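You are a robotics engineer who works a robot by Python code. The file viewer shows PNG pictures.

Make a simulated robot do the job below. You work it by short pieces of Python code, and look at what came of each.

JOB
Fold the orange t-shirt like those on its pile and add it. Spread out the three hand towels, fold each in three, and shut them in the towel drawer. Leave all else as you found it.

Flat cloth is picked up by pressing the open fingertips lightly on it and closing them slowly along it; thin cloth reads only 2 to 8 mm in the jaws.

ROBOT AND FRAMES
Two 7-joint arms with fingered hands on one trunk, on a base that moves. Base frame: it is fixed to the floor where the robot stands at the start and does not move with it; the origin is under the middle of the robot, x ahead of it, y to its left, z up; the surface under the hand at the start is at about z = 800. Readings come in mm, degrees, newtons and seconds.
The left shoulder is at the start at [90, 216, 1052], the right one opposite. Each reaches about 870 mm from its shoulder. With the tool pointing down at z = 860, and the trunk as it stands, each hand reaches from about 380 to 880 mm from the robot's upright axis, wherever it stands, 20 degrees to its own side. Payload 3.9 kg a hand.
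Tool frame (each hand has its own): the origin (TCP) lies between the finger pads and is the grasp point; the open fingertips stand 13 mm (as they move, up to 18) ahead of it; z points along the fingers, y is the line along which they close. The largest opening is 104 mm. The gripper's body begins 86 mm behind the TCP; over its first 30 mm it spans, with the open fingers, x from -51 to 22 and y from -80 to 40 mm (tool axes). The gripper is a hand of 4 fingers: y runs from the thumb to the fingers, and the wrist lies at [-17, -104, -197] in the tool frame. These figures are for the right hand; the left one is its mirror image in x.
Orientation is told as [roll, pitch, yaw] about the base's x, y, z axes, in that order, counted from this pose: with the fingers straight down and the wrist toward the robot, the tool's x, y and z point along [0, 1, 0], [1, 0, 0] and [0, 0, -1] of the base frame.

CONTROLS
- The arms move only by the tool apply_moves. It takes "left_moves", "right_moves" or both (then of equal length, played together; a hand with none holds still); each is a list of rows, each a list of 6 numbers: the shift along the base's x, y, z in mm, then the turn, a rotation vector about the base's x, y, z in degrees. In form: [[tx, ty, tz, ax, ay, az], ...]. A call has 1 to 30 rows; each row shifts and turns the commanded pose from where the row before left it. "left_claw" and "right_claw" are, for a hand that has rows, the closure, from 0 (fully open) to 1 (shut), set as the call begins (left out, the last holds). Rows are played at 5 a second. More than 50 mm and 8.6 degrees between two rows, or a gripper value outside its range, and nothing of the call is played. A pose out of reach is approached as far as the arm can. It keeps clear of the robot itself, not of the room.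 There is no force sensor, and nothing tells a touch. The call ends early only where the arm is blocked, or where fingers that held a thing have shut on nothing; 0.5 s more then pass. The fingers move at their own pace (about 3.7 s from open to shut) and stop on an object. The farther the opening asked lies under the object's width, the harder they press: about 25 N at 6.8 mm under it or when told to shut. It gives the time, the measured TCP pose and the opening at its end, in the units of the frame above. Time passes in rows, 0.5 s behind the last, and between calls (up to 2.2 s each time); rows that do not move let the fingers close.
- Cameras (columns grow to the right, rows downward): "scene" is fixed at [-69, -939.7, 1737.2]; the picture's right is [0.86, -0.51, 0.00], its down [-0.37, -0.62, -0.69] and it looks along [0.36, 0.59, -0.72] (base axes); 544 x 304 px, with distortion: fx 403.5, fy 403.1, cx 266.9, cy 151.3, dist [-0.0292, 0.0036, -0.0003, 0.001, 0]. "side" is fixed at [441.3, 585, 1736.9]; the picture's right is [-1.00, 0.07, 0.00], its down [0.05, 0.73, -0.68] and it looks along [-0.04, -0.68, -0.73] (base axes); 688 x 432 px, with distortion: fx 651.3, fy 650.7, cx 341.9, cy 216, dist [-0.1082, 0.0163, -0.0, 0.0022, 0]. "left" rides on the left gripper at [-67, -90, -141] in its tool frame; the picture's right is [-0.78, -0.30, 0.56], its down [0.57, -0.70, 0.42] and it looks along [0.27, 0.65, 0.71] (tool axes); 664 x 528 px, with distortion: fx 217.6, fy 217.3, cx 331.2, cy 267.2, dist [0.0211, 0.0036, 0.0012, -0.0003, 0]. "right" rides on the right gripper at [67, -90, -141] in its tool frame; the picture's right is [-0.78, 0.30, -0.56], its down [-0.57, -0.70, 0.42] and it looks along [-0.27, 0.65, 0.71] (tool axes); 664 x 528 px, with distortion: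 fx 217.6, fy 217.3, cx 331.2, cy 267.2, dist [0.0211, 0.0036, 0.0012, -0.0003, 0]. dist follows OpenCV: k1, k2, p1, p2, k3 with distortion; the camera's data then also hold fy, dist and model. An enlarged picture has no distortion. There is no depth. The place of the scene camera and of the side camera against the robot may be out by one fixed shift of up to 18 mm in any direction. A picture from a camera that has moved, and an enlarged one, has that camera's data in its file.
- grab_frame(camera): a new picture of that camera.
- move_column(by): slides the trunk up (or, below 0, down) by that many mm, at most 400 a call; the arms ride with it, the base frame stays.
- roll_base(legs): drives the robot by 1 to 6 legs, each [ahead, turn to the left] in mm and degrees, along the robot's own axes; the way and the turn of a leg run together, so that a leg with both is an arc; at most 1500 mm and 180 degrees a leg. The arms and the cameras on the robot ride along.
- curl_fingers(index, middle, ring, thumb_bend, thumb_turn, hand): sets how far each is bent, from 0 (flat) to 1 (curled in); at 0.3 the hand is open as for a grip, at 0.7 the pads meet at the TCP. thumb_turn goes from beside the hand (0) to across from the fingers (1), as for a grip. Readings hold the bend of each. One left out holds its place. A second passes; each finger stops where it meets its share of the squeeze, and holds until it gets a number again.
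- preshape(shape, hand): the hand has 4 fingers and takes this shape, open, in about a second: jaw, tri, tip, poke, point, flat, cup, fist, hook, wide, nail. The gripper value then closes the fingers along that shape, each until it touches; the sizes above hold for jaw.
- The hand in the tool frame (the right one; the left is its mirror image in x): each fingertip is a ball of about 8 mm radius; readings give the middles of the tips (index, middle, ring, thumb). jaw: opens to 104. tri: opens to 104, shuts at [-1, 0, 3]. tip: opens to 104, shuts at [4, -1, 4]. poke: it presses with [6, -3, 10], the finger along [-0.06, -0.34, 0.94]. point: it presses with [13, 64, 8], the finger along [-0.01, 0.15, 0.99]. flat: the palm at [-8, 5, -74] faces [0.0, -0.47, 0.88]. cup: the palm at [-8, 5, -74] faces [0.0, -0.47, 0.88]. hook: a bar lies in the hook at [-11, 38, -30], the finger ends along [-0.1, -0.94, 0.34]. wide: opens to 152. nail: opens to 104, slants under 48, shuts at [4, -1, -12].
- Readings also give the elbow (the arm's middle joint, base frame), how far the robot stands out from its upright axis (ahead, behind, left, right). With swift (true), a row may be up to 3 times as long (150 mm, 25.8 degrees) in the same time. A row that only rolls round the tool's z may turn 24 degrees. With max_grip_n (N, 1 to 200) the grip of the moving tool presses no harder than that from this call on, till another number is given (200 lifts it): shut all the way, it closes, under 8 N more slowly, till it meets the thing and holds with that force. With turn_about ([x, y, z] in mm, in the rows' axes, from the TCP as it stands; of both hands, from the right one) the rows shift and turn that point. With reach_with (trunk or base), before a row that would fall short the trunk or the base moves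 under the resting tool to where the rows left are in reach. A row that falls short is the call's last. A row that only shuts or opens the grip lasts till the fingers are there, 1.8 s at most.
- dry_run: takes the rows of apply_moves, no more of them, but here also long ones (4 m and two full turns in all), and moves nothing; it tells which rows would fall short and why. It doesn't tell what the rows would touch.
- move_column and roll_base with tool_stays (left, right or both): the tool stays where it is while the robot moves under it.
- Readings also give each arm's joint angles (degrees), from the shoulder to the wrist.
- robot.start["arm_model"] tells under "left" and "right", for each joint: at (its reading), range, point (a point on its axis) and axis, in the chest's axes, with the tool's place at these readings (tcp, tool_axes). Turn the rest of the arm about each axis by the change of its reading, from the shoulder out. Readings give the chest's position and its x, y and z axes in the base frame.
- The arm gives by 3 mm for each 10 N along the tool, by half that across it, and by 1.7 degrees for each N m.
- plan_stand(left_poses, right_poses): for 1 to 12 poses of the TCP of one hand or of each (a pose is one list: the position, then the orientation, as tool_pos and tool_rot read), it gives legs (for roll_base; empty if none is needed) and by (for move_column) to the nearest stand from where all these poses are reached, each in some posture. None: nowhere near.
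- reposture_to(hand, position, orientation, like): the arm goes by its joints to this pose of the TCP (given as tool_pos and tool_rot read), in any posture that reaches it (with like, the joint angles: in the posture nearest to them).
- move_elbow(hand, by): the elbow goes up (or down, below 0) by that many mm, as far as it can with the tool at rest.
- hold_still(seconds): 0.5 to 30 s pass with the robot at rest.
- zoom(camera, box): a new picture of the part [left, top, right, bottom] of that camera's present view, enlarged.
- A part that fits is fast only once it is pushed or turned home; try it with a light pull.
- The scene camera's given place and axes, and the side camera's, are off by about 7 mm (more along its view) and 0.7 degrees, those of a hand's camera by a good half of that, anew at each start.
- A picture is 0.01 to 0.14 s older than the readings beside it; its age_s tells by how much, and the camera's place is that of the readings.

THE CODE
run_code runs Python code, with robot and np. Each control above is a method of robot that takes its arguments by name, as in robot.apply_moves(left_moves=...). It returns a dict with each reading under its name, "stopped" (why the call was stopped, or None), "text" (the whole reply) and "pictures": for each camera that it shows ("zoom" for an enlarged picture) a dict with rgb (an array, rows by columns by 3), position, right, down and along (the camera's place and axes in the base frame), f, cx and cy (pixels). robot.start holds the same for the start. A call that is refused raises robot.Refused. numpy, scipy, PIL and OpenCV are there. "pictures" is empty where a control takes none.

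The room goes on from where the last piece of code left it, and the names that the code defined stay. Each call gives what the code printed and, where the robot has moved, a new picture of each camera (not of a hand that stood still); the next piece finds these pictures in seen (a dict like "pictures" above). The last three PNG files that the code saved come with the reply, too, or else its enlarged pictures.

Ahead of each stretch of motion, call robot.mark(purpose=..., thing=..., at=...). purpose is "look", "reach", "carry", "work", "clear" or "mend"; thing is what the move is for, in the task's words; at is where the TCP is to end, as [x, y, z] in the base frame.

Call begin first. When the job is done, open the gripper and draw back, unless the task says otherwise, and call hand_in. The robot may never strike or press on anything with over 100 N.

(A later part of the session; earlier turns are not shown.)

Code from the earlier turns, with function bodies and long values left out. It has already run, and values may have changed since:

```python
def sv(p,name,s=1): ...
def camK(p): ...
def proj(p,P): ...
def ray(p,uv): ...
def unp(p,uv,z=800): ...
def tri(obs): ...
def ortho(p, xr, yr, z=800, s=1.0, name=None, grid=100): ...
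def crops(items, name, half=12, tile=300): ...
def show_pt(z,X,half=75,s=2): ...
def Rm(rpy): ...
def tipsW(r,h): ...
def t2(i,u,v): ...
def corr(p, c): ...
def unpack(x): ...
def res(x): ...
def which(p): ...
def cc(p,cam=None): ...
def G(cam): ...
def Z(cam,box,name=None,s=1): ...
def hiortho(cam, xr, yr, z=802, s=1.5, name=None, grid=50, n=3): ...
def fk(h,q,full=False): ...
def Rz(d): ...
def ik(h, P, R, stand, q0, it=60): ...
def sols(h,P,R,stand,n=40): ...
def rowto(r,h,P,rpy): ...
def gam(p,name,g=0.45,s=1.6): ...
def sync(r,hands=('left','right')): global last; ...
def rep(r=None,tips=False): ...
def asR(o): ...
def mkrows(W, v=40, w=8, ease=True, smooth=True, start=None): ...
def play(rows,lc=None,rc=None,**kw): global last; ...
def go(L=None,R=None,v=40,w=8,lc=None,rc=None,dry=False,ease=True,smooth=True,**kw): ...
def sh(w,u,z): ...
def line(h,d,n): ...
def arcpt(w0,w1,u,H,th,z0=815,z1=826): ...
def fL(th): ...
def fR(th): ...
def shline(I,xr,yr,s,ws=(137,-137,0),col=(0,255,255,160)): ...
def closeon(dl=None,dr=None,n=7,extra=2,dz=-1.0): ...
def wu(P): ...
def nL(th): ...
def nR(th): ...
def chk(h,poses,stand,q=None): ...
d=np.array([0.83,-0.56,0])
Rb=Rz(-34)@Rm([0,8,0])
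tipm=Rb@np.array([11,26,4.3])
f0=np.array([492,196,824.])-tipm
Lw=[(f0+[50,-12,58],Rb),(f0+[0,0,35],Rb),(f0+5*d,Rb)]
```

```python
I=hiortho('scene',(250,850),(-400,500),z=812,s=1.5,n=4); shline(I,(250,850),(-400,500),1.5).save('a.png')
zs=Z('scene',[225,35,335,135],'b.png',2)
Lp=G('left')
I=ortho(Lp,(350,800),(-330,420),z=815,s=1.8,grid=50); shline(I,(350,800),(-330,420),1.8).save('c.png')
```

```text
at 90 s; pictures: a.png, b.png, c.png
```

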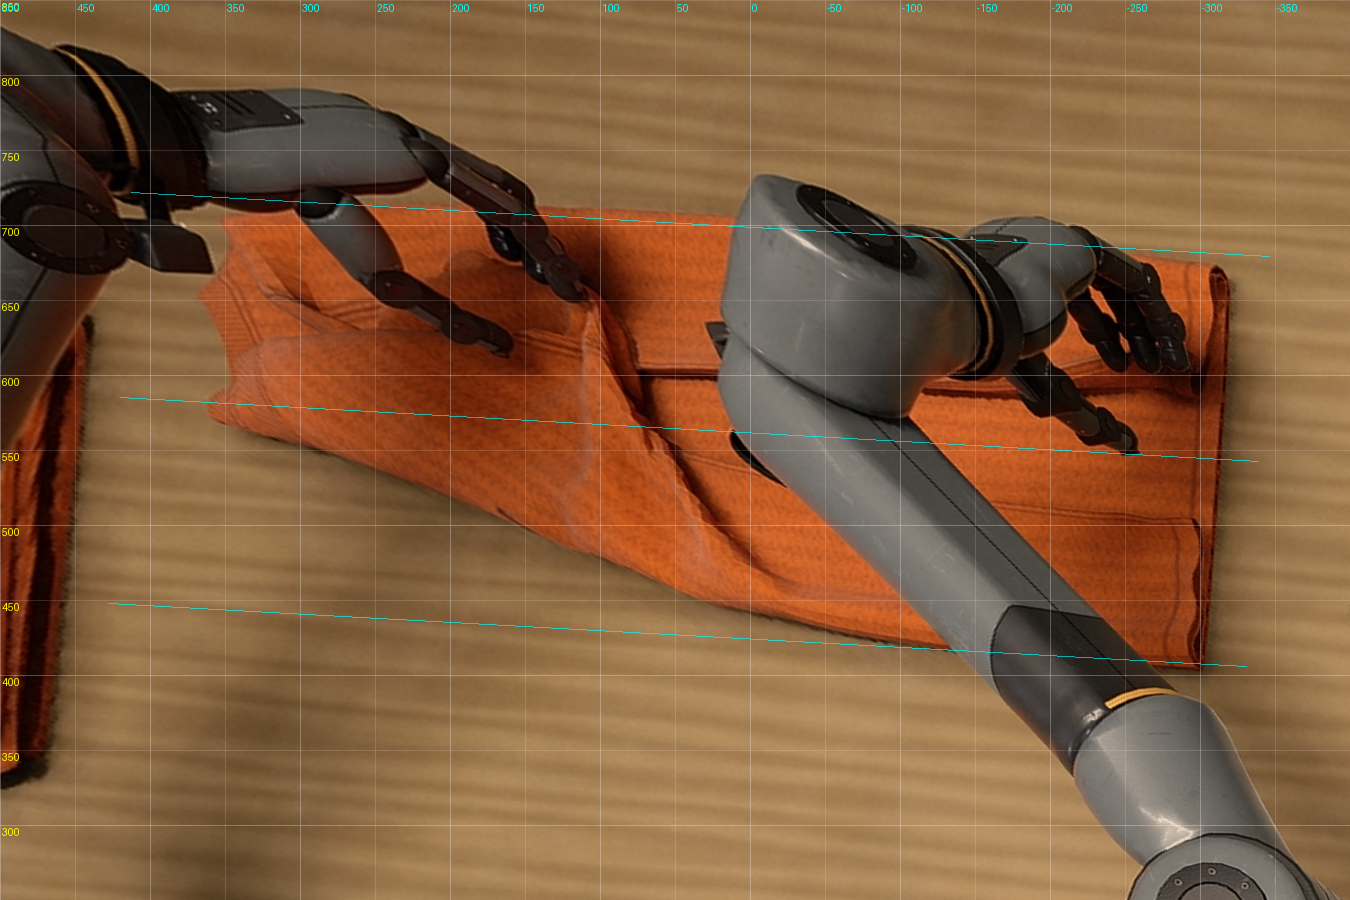

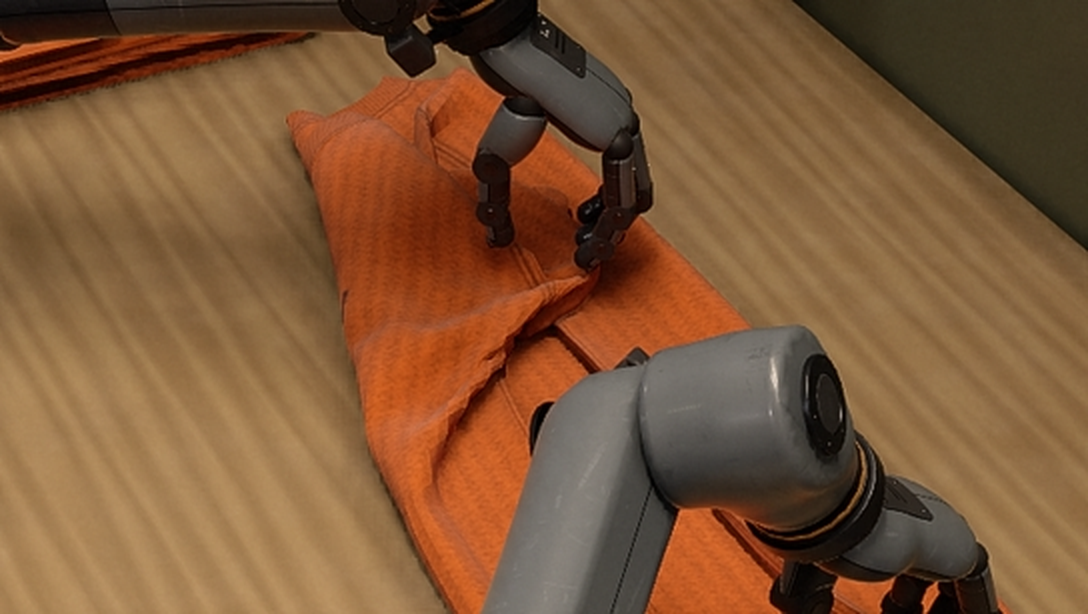

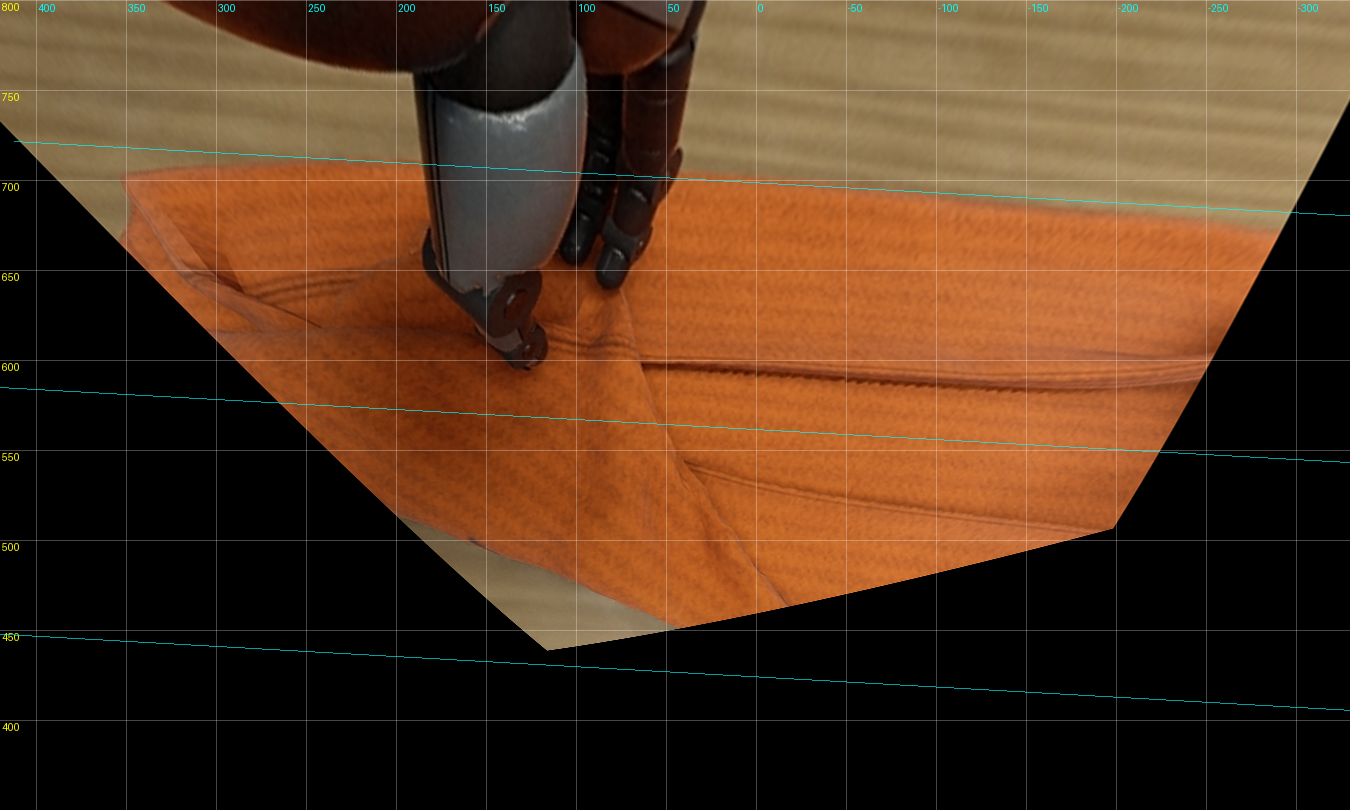

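```python
robot.mark(purpose='mend',thing='orange t-shirt: near sleeve corner',at=[670,185,900])
r=go(L=[((640,125,890),None),((700,175,905),Rz(-5)@Rm([0,0,0]))],v=30); rep()
zs=Z('scene',[235,35,325,105],'a.png',2); zl=Z('left',[290,260,560,528],'b.png',1.6)
Lp=G('left')
I=ortho(Lp,(450,780),(0,400),z=822,s=2.5,grid=50); shline(I,(450,780),(0,400),2.5).save('c.png')
```

```text
t 91.9 stopped None base [-89.2, 0.1, 0.1] chest [-89.9, -0.3, 1029.7]
  left [700.9, 175.9, 905.2] [0.0, 0.0, -5.1] gap 35.8 q [77, 39, -54, 61, 60, -68, 31] el [273, 315, 1027]
  right [555.9, -280.2, 850.0] [-0.2, 3.0, -3.2] gap 36.8 q [50, 70, -44, 106, 58, -72, 49] el [157, -460, 999]
at 92 s; pictures: scene, left, side, a.png, b.png, c.png
```

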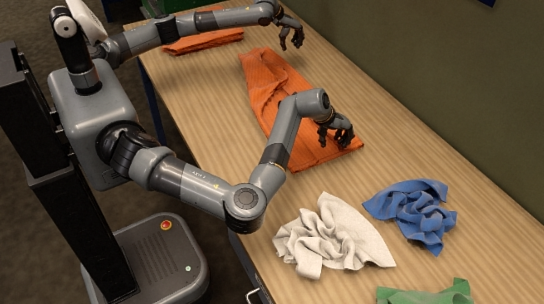

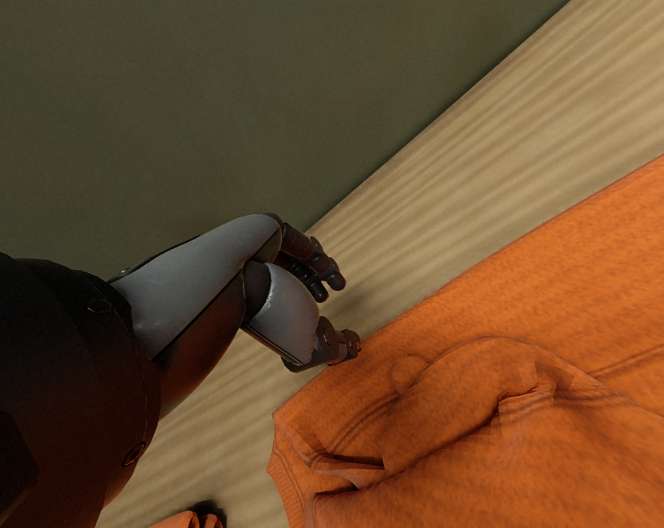

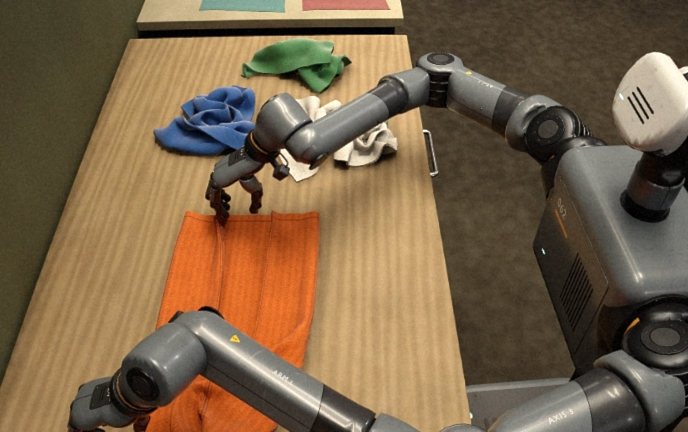

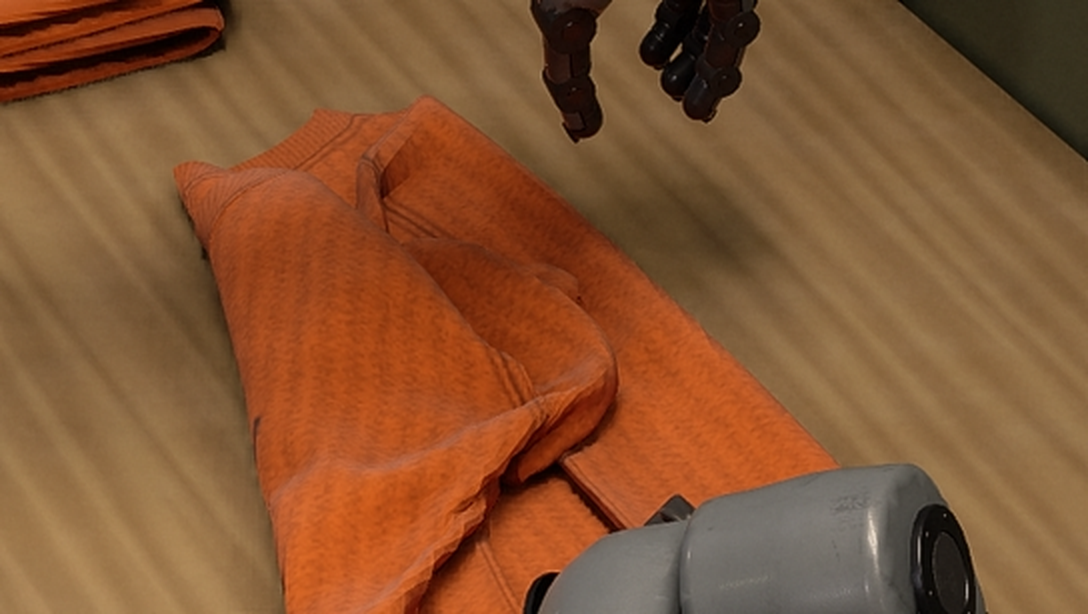

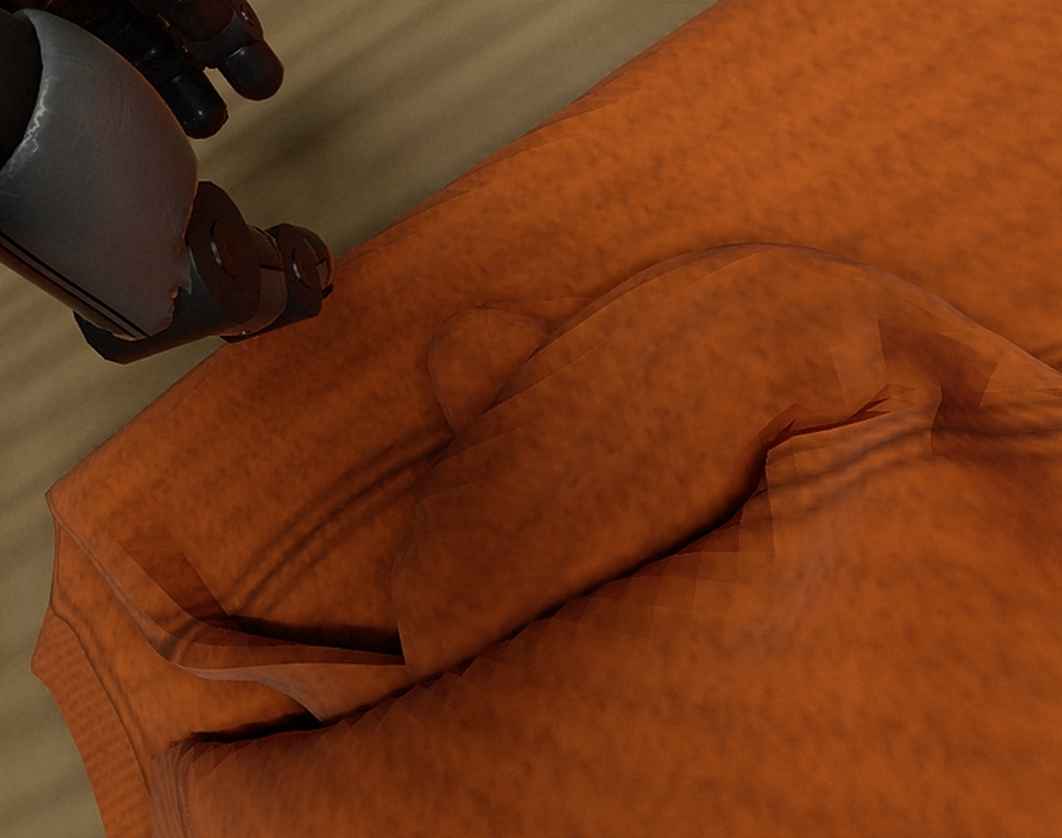

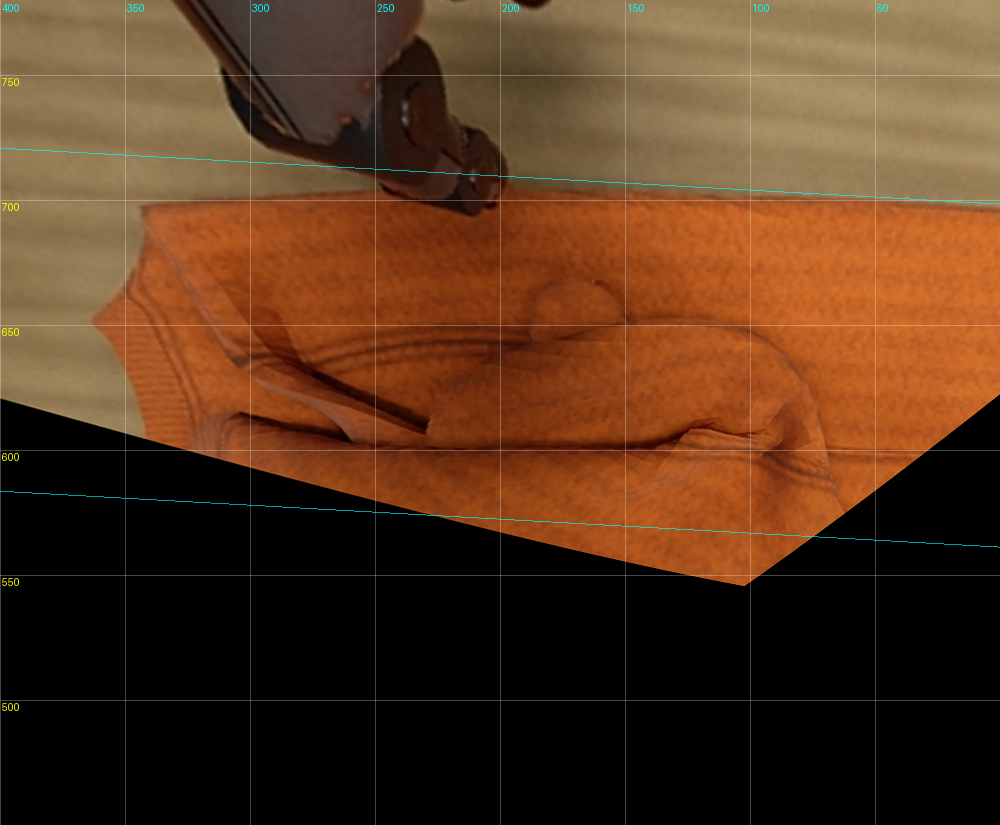

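```python
print(tri([(zs,np.array((575,278))/2),(zl,np.array((487,310))/1.6)]))
print(tri([(zs,np.array((425,97))/2),(zl,np.array((48,493))/1.6)]))
o=Rz(-48)@Rm([0,0,0])
Lw=[((668,168,862),o),((663,168,826),o)]
go(L=Lw,v=20,dry=True)
r=go(L=Lw,v=20); rep(tips=True)
zs=Z('scene',[235,35,325,105],'a.png',2); zl=Z('left',[280,240,460,400],'b.png',1.4)
```

```text
(array([663.2, 157.8, 835. ]), [1.4, 1.4])
(array([699.2, 346.1, 816.3]), [1.3, 1.3])
9 rows: every row is in reach
left fingertips at the last pose, as now bent (base frame): [[675.0, 143.0, 822.0], [689.0, 156.0, 822.0], [705.0, 170.0, 826.0], [646.0, 188.0, 823.0]]
t 94.1 stopped None base [-89.2, 0.1, 0.1] chest [-89.8, -0.5, 1029.7]
  left [664.2, 168.1, 825.7] [-0.2, 0.0, -48.0] gap 35.8 q [68, 39, -45, 58, 83, -66, -24] el [263, 328, 990]
     bend [0.56, 0.56, 0.56, 0.56, 1.0] tips [[-8.9, 25.8, 4.7], [10.8, 25.1, 4.2], [32.2, 26.1, 1.3], [0.3, -27.7, 3.2]] cmd [663. 168. 826.]
  right [556.0, -280.5, 849.8] [-0.2, 3.0, -3.2] gap 36.8 q [50, 70, -44, 106, 58, -72, 49] el [157, -460, 999]
     bend [0.56, 0.56, 0.56, 0.56, 1.0] tips [[8.3, 26.1, 3.9], [-11.0, 25.6, 3.1], [-32.5, 26.3, 1.7], [0.3, -27.2, 2.8]] cmd [ 555.6 -280.6  850. ]
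at 94 s; pictures: scene, left, side, a.png, b.png
```

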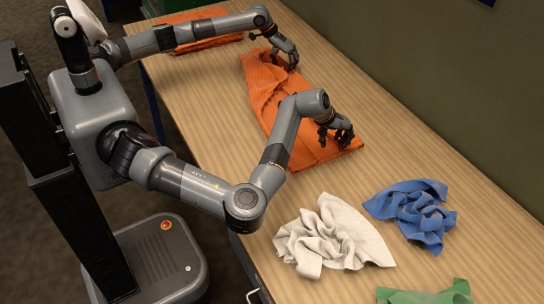

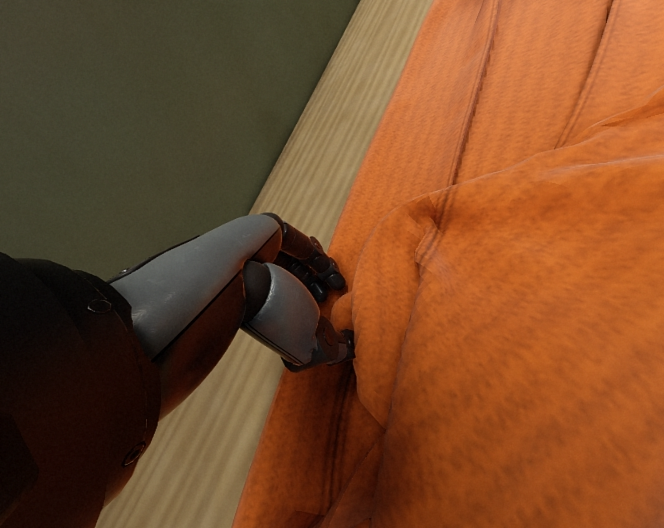

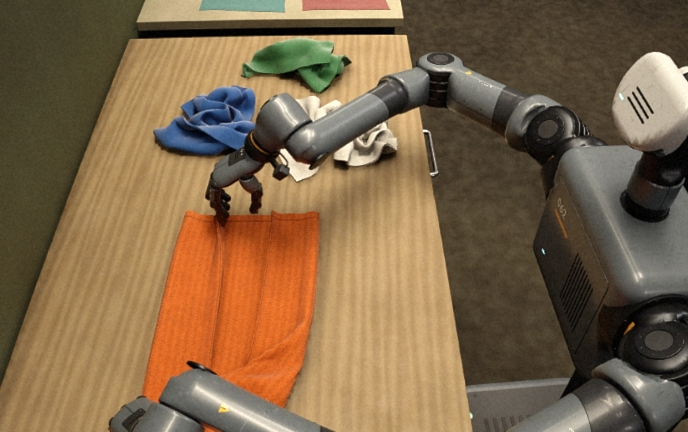

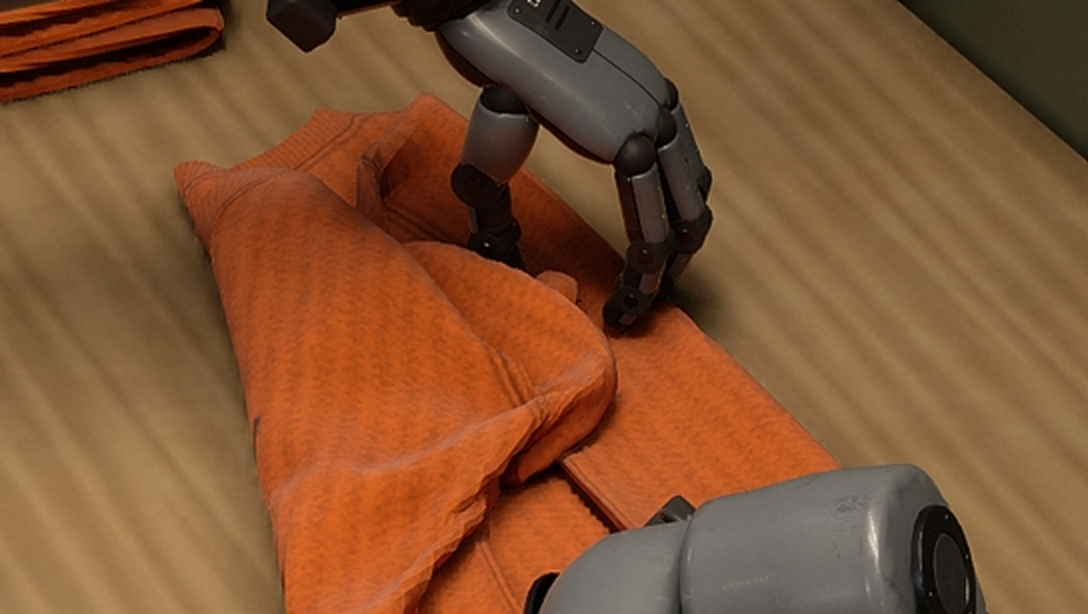

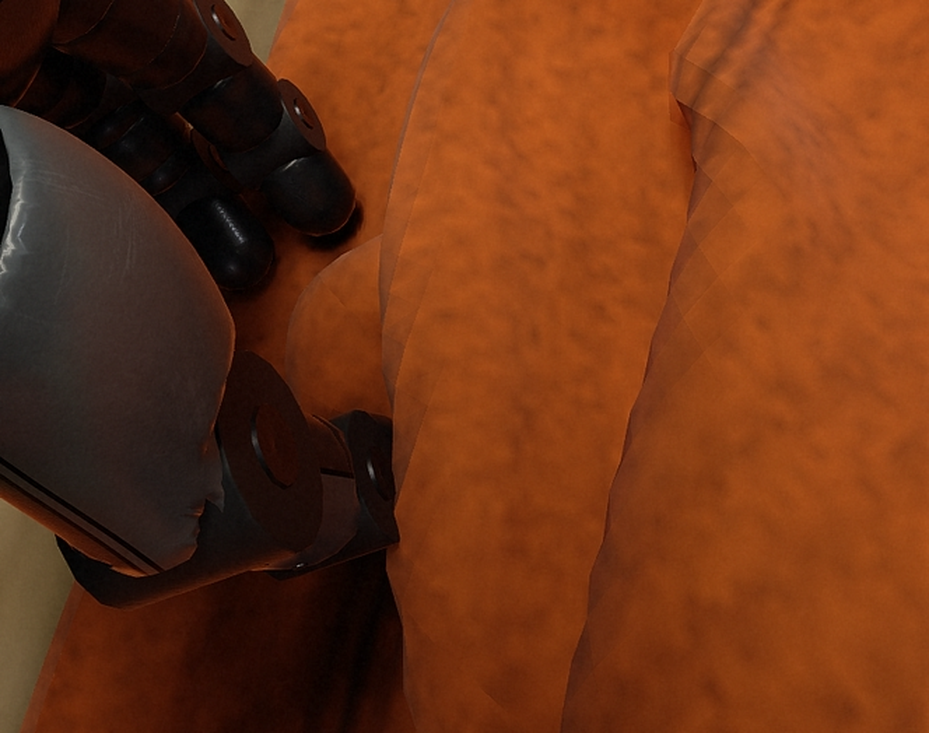

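```python
r=closeon(0,None,n=5,extra=2,dz=0); rep(tips=True)
robot.mark(purpose='mend',thing='orange t-shirt: lift the near side open',at=[450,230,1010])
Lw=[((660,172,860),None),((610,190,945),Rz(-35)@Rm([0,0,0])),((530,212,1000),Rz(-22)@Rm([0,0,0])),((465,228,1015),Rz(-15)@Rm([0,0,0]))]
go(L=Lw,v=25,dry=True)
r=go(L=Lw,v=25); rep()
zs=Z('scene',[190,15,330,135],'a.png',2)
```

```text
t 97.2 stopped None base [-89.2, 0.1, 0.1] chest [-89.9, -0.5, 1029.7]
  left [664.3, 168.2, 825.7] [-0.2, 0.0, -47.9] gap 0.0 q [68, 39, -45, 58, 83, -66, -24] el [263, 328, 990]
     bend [0.68, 0.71, 0.72, 0.7, 1.0] tips [[-6.6, 4.5, 3.8], [10.9, 4.7, 4.5], [28.6, -0.1, -0.8], [-0.3, -11.4, 4.2]] cmd [663. 168. 826.]
  right [555.9, -280.4, 849.8] [-0.2, 3.0, -3.2] gap 36.8 q [50, 70, -44, 106, 58, -72, 49] el [157, -460, 999]
     bend [0.56, 0.56, 0.56, 0.56, 1.0] tips [[8.3, 26.1, 3.9], [-11.0, 25.6, 3.1], [-32.5, 26.3, 1.7], [0.3, -27.2, 2.8]] cmd [ 555.6 -280.6  850. ]
14 rows: every row is in reach
left fingertips at the last pose, as now bent (base frame): [[468.0, 221.0, 1011.0], [473.0, 238.0, 1010.0], [473.0, 256.0, 1015.0], [454.0, 231.0, 1011.0]]
t 100.5 stopped None base [-89.2, 0.1, 0.1] chest [-89.7, -0.5, 1030.1]
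  left [466.2, 228.2, 1014.6] [0.2, 0.2, -15.0] gap 0.0 q [59, 83, -30, 122, 83, -80, 39] el [123, 480, 1071]
  right [556.2, -280.4, 849.7] [-0.2, 3.0, -3.2] gap 36.8 q [50, 70, -44, 106, 58, -72, 49] el [157, -460, 999]
at 101 s; pictures: scene, left, side, a.png
```

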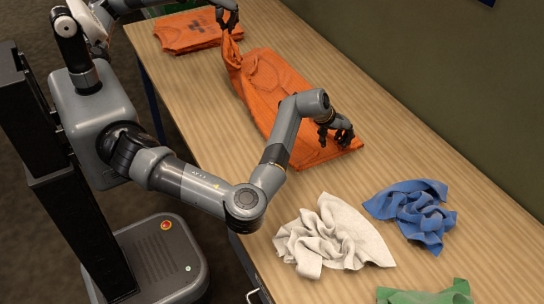

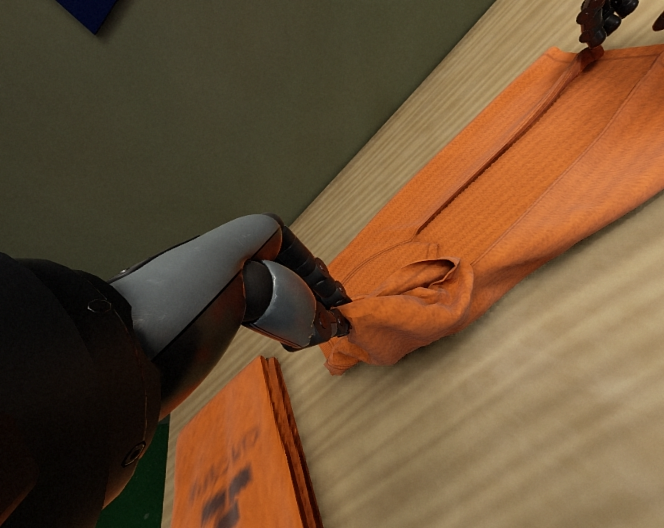

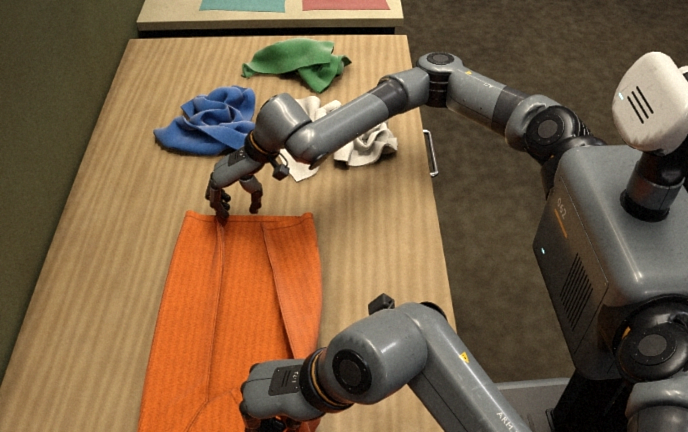

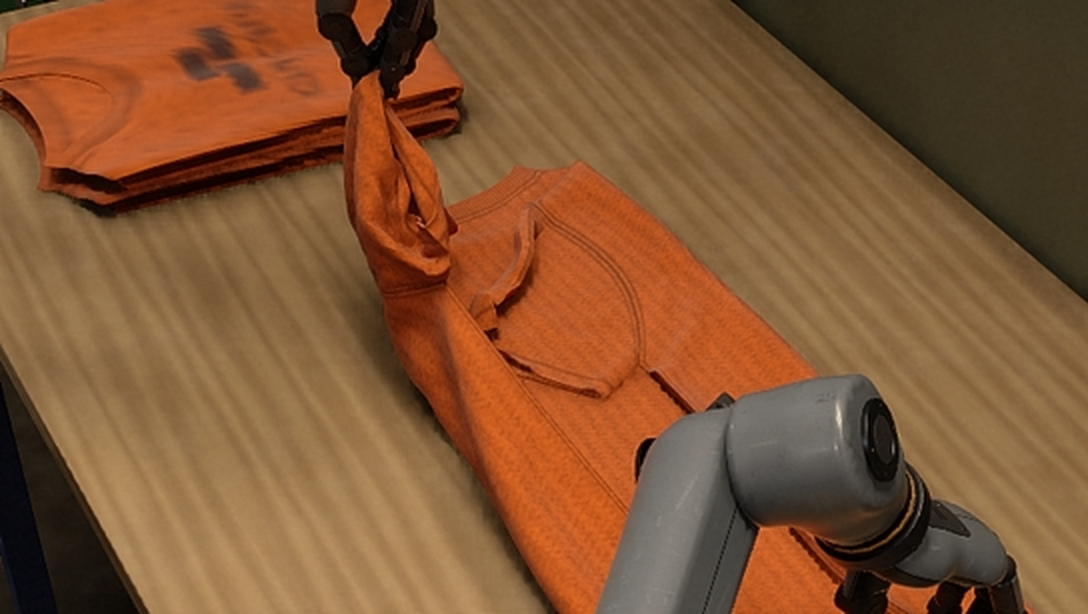

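```python
zs=Z('scene',[200,20,290,105],'a.png',2.2); zl=Z('left',[300,220,520,400],'b.png',1.7)
I=hiortho('side',(250,800),(-400,200),z=809,s=1.4,n=3); shline(I,(250,800),(-400,200),1.4).save('c.png')
```

```text
at 101 s; pictures: a.png, b.png, c.png
```

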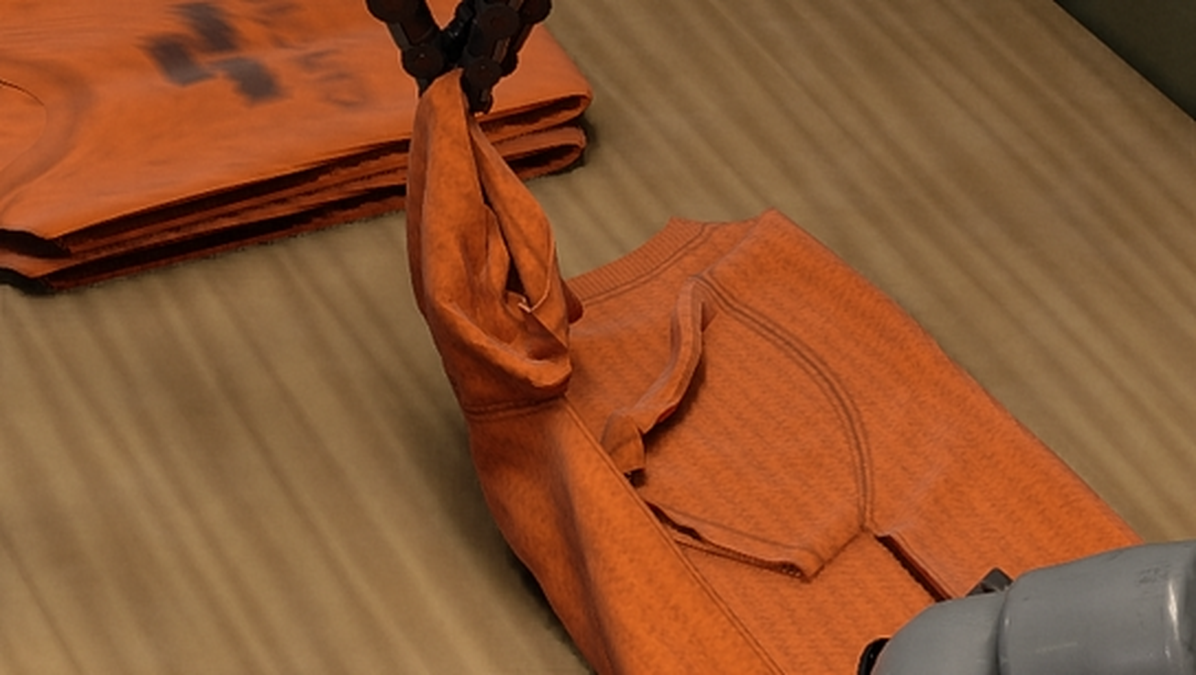

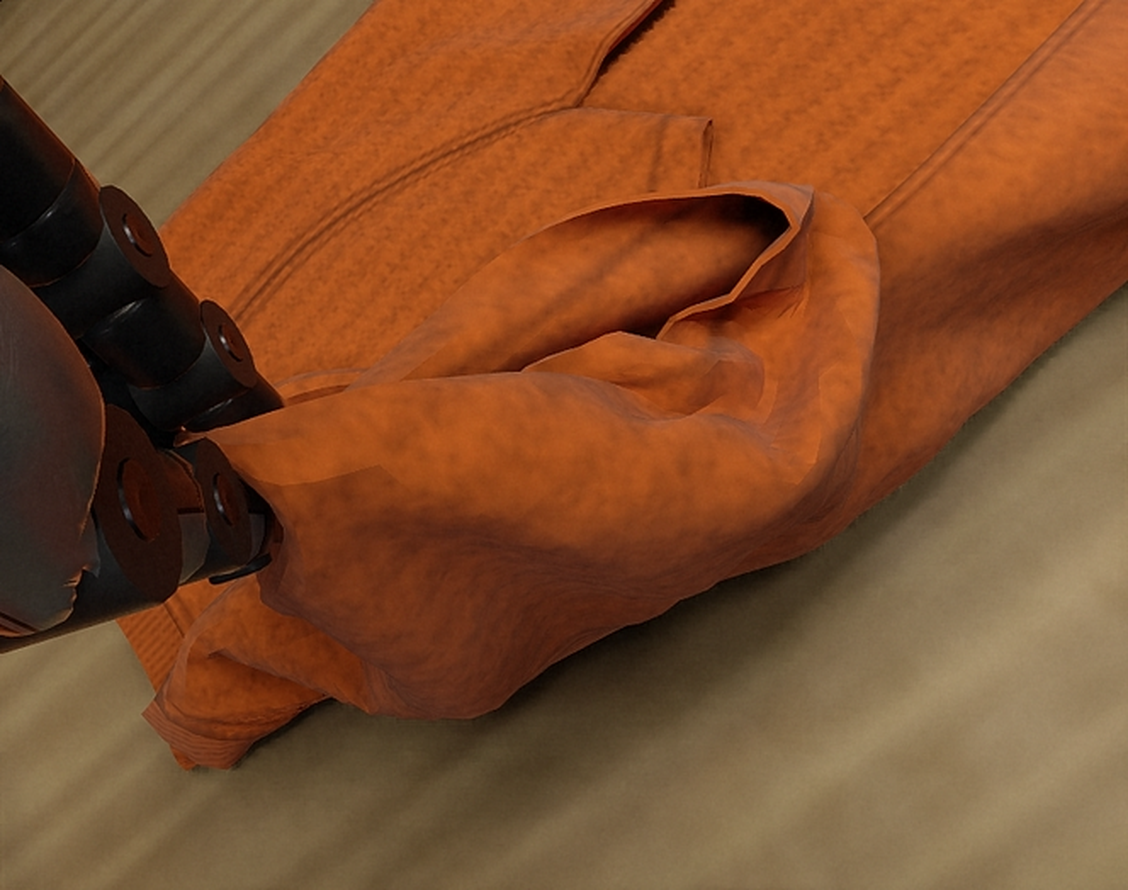

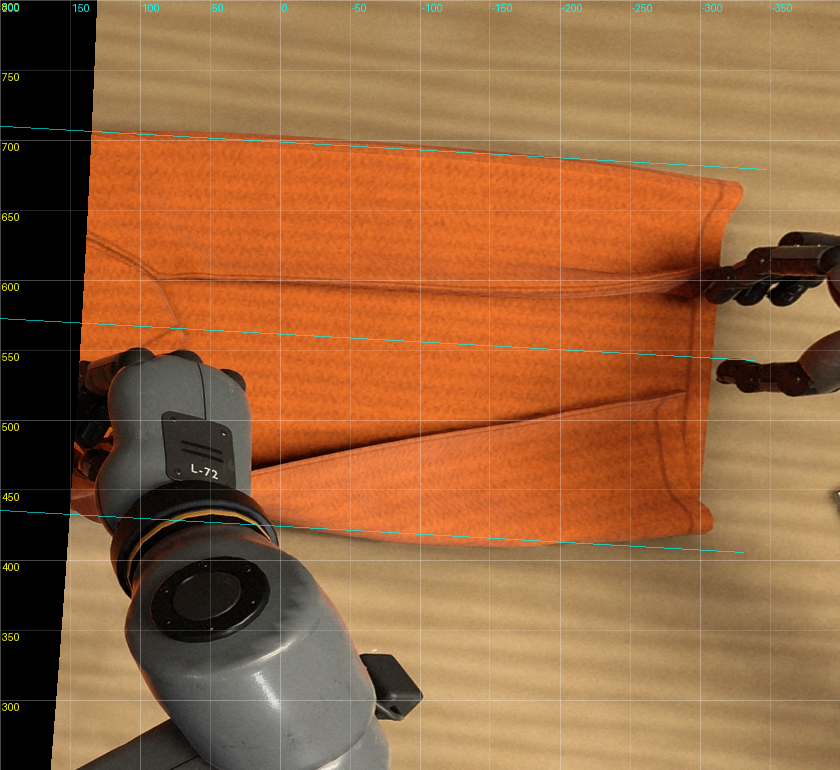

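```python
Lw=[((400,238,1003),Rz(-25)@Rm([0,0,0])),((335,245,975),Rz(-35)@Rm([0,0,0]))]
go(L=Lw,v=22,dry=True)
r=go(L=Lw,v=22); rep()
zs=Z('scene',[175,25,295,125],'a.png',2.2); zl=Z('left',[280,160,560,400],'b.png',1.7)
```

```text
8 rows: every row is in reach
left fingertips at the last pose, as now bent (base frame): [[334.0, 238.0, 971.0], [345.0, 252.0, 970.0], [352.0, 269.0, 975.0], [329.0, 254.0, 972.0]]
t 103.2 stopped None base [-89.2, 0.1, -0.0] chest [-90.0, -0.7, 1029.6]
  left [336.3, 245.3, 974.6] [0.1, 0.0, -34.9] gap 0.0 q [48, 130, -27, 141, 130, -45, 2] el [-63, 454, 1200]
  right [555.9, -280.6, 849.9] [-0.2, 3.0, -3.2] gap 36.8 q [50, 70, -44, 106, 58, -72, 49] el [157, -460, 998]
at 104 s; pictures: scene, left, side, a.png, b.png
```

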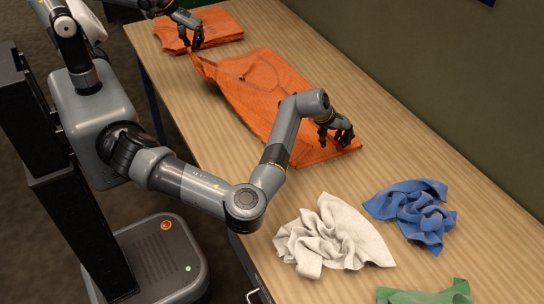

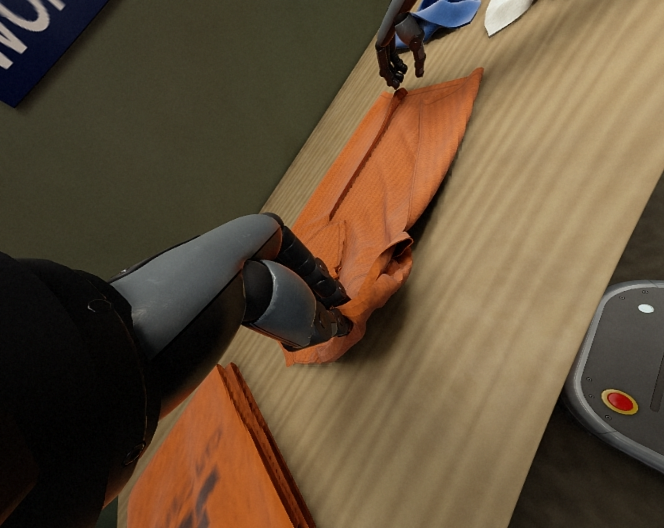

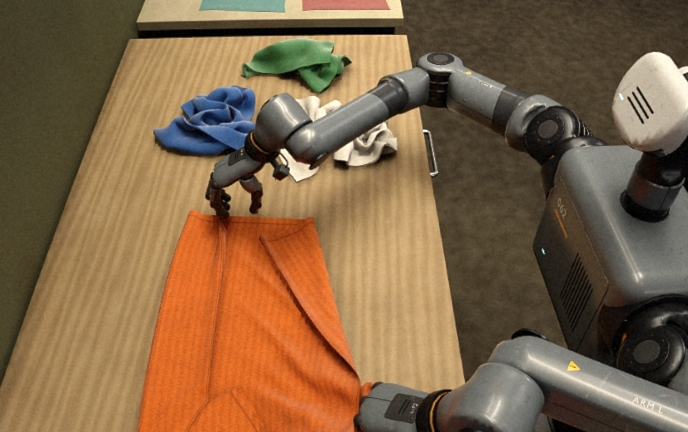

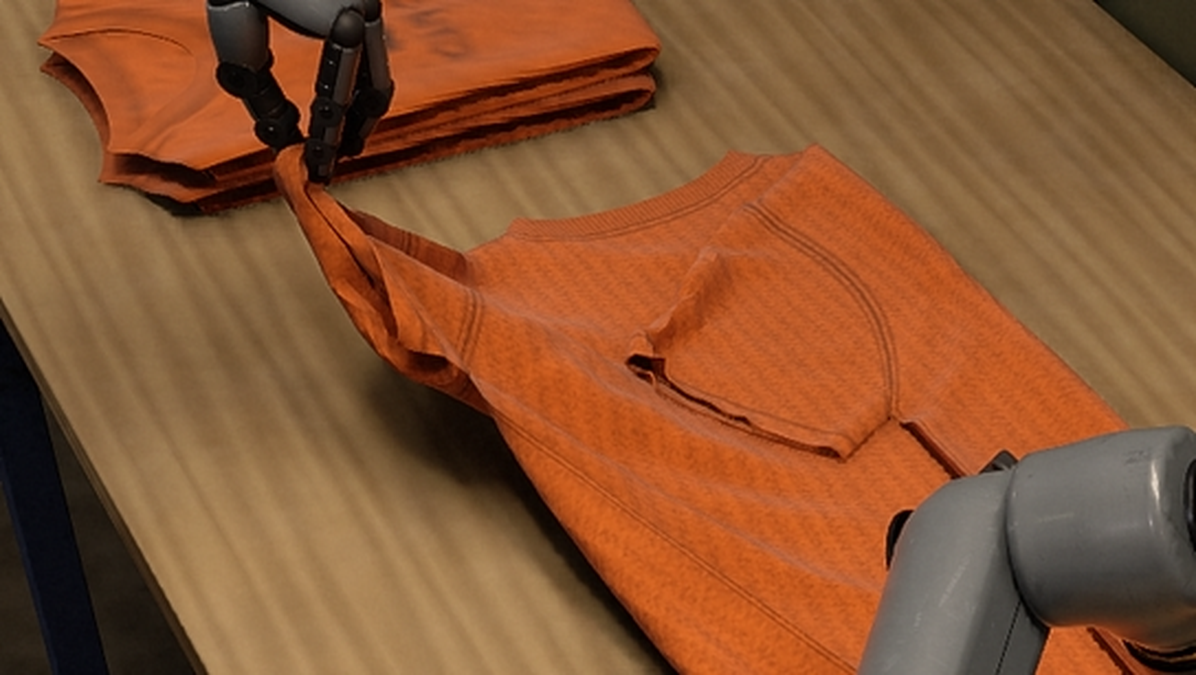

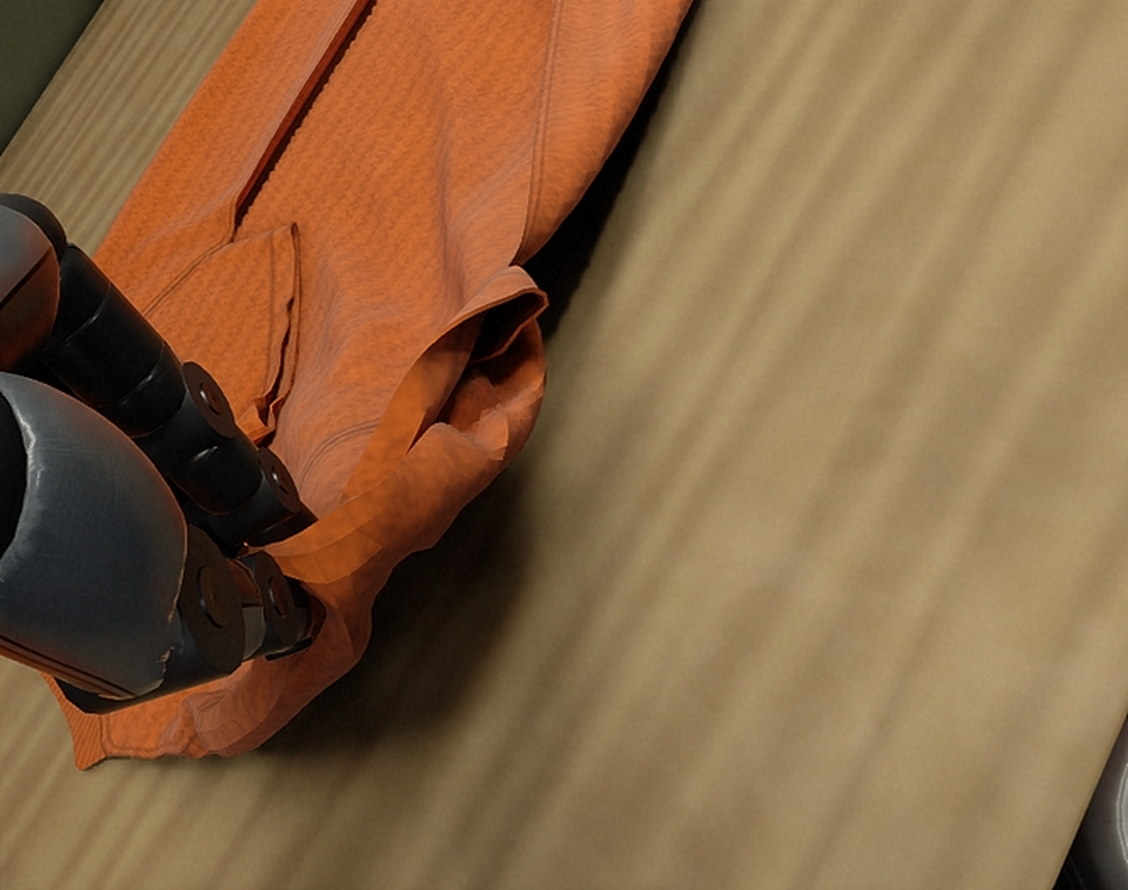

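```python
print(tri([(zs,np.array((450,360))/2.2),(zl,np.array((543,292))/1.7)]))
print('armpit',tri([(zs,np.array((492,412))/2.2),(zl,np.array((515,265))/1.7)]))
zs2=Z('scene',[198,50,250,100],'a.png',2.2); zl2=Z('left',[360,215,440,300],'b.png',1.5)
I=hiortho('scene',(250,850),(-400,500),z=809,s=1.5,n=4); shline(I,(250,850),(-400,500),1.5).save('c.png')
```

```text
(array([351. , 133.9, 904.4]), [8.6, 8.6])
armpit (array([369.6, 115.9, 881.7]), [1.8, 1.8])
at 104 s; pictures: a.png, b.png, c.png
```

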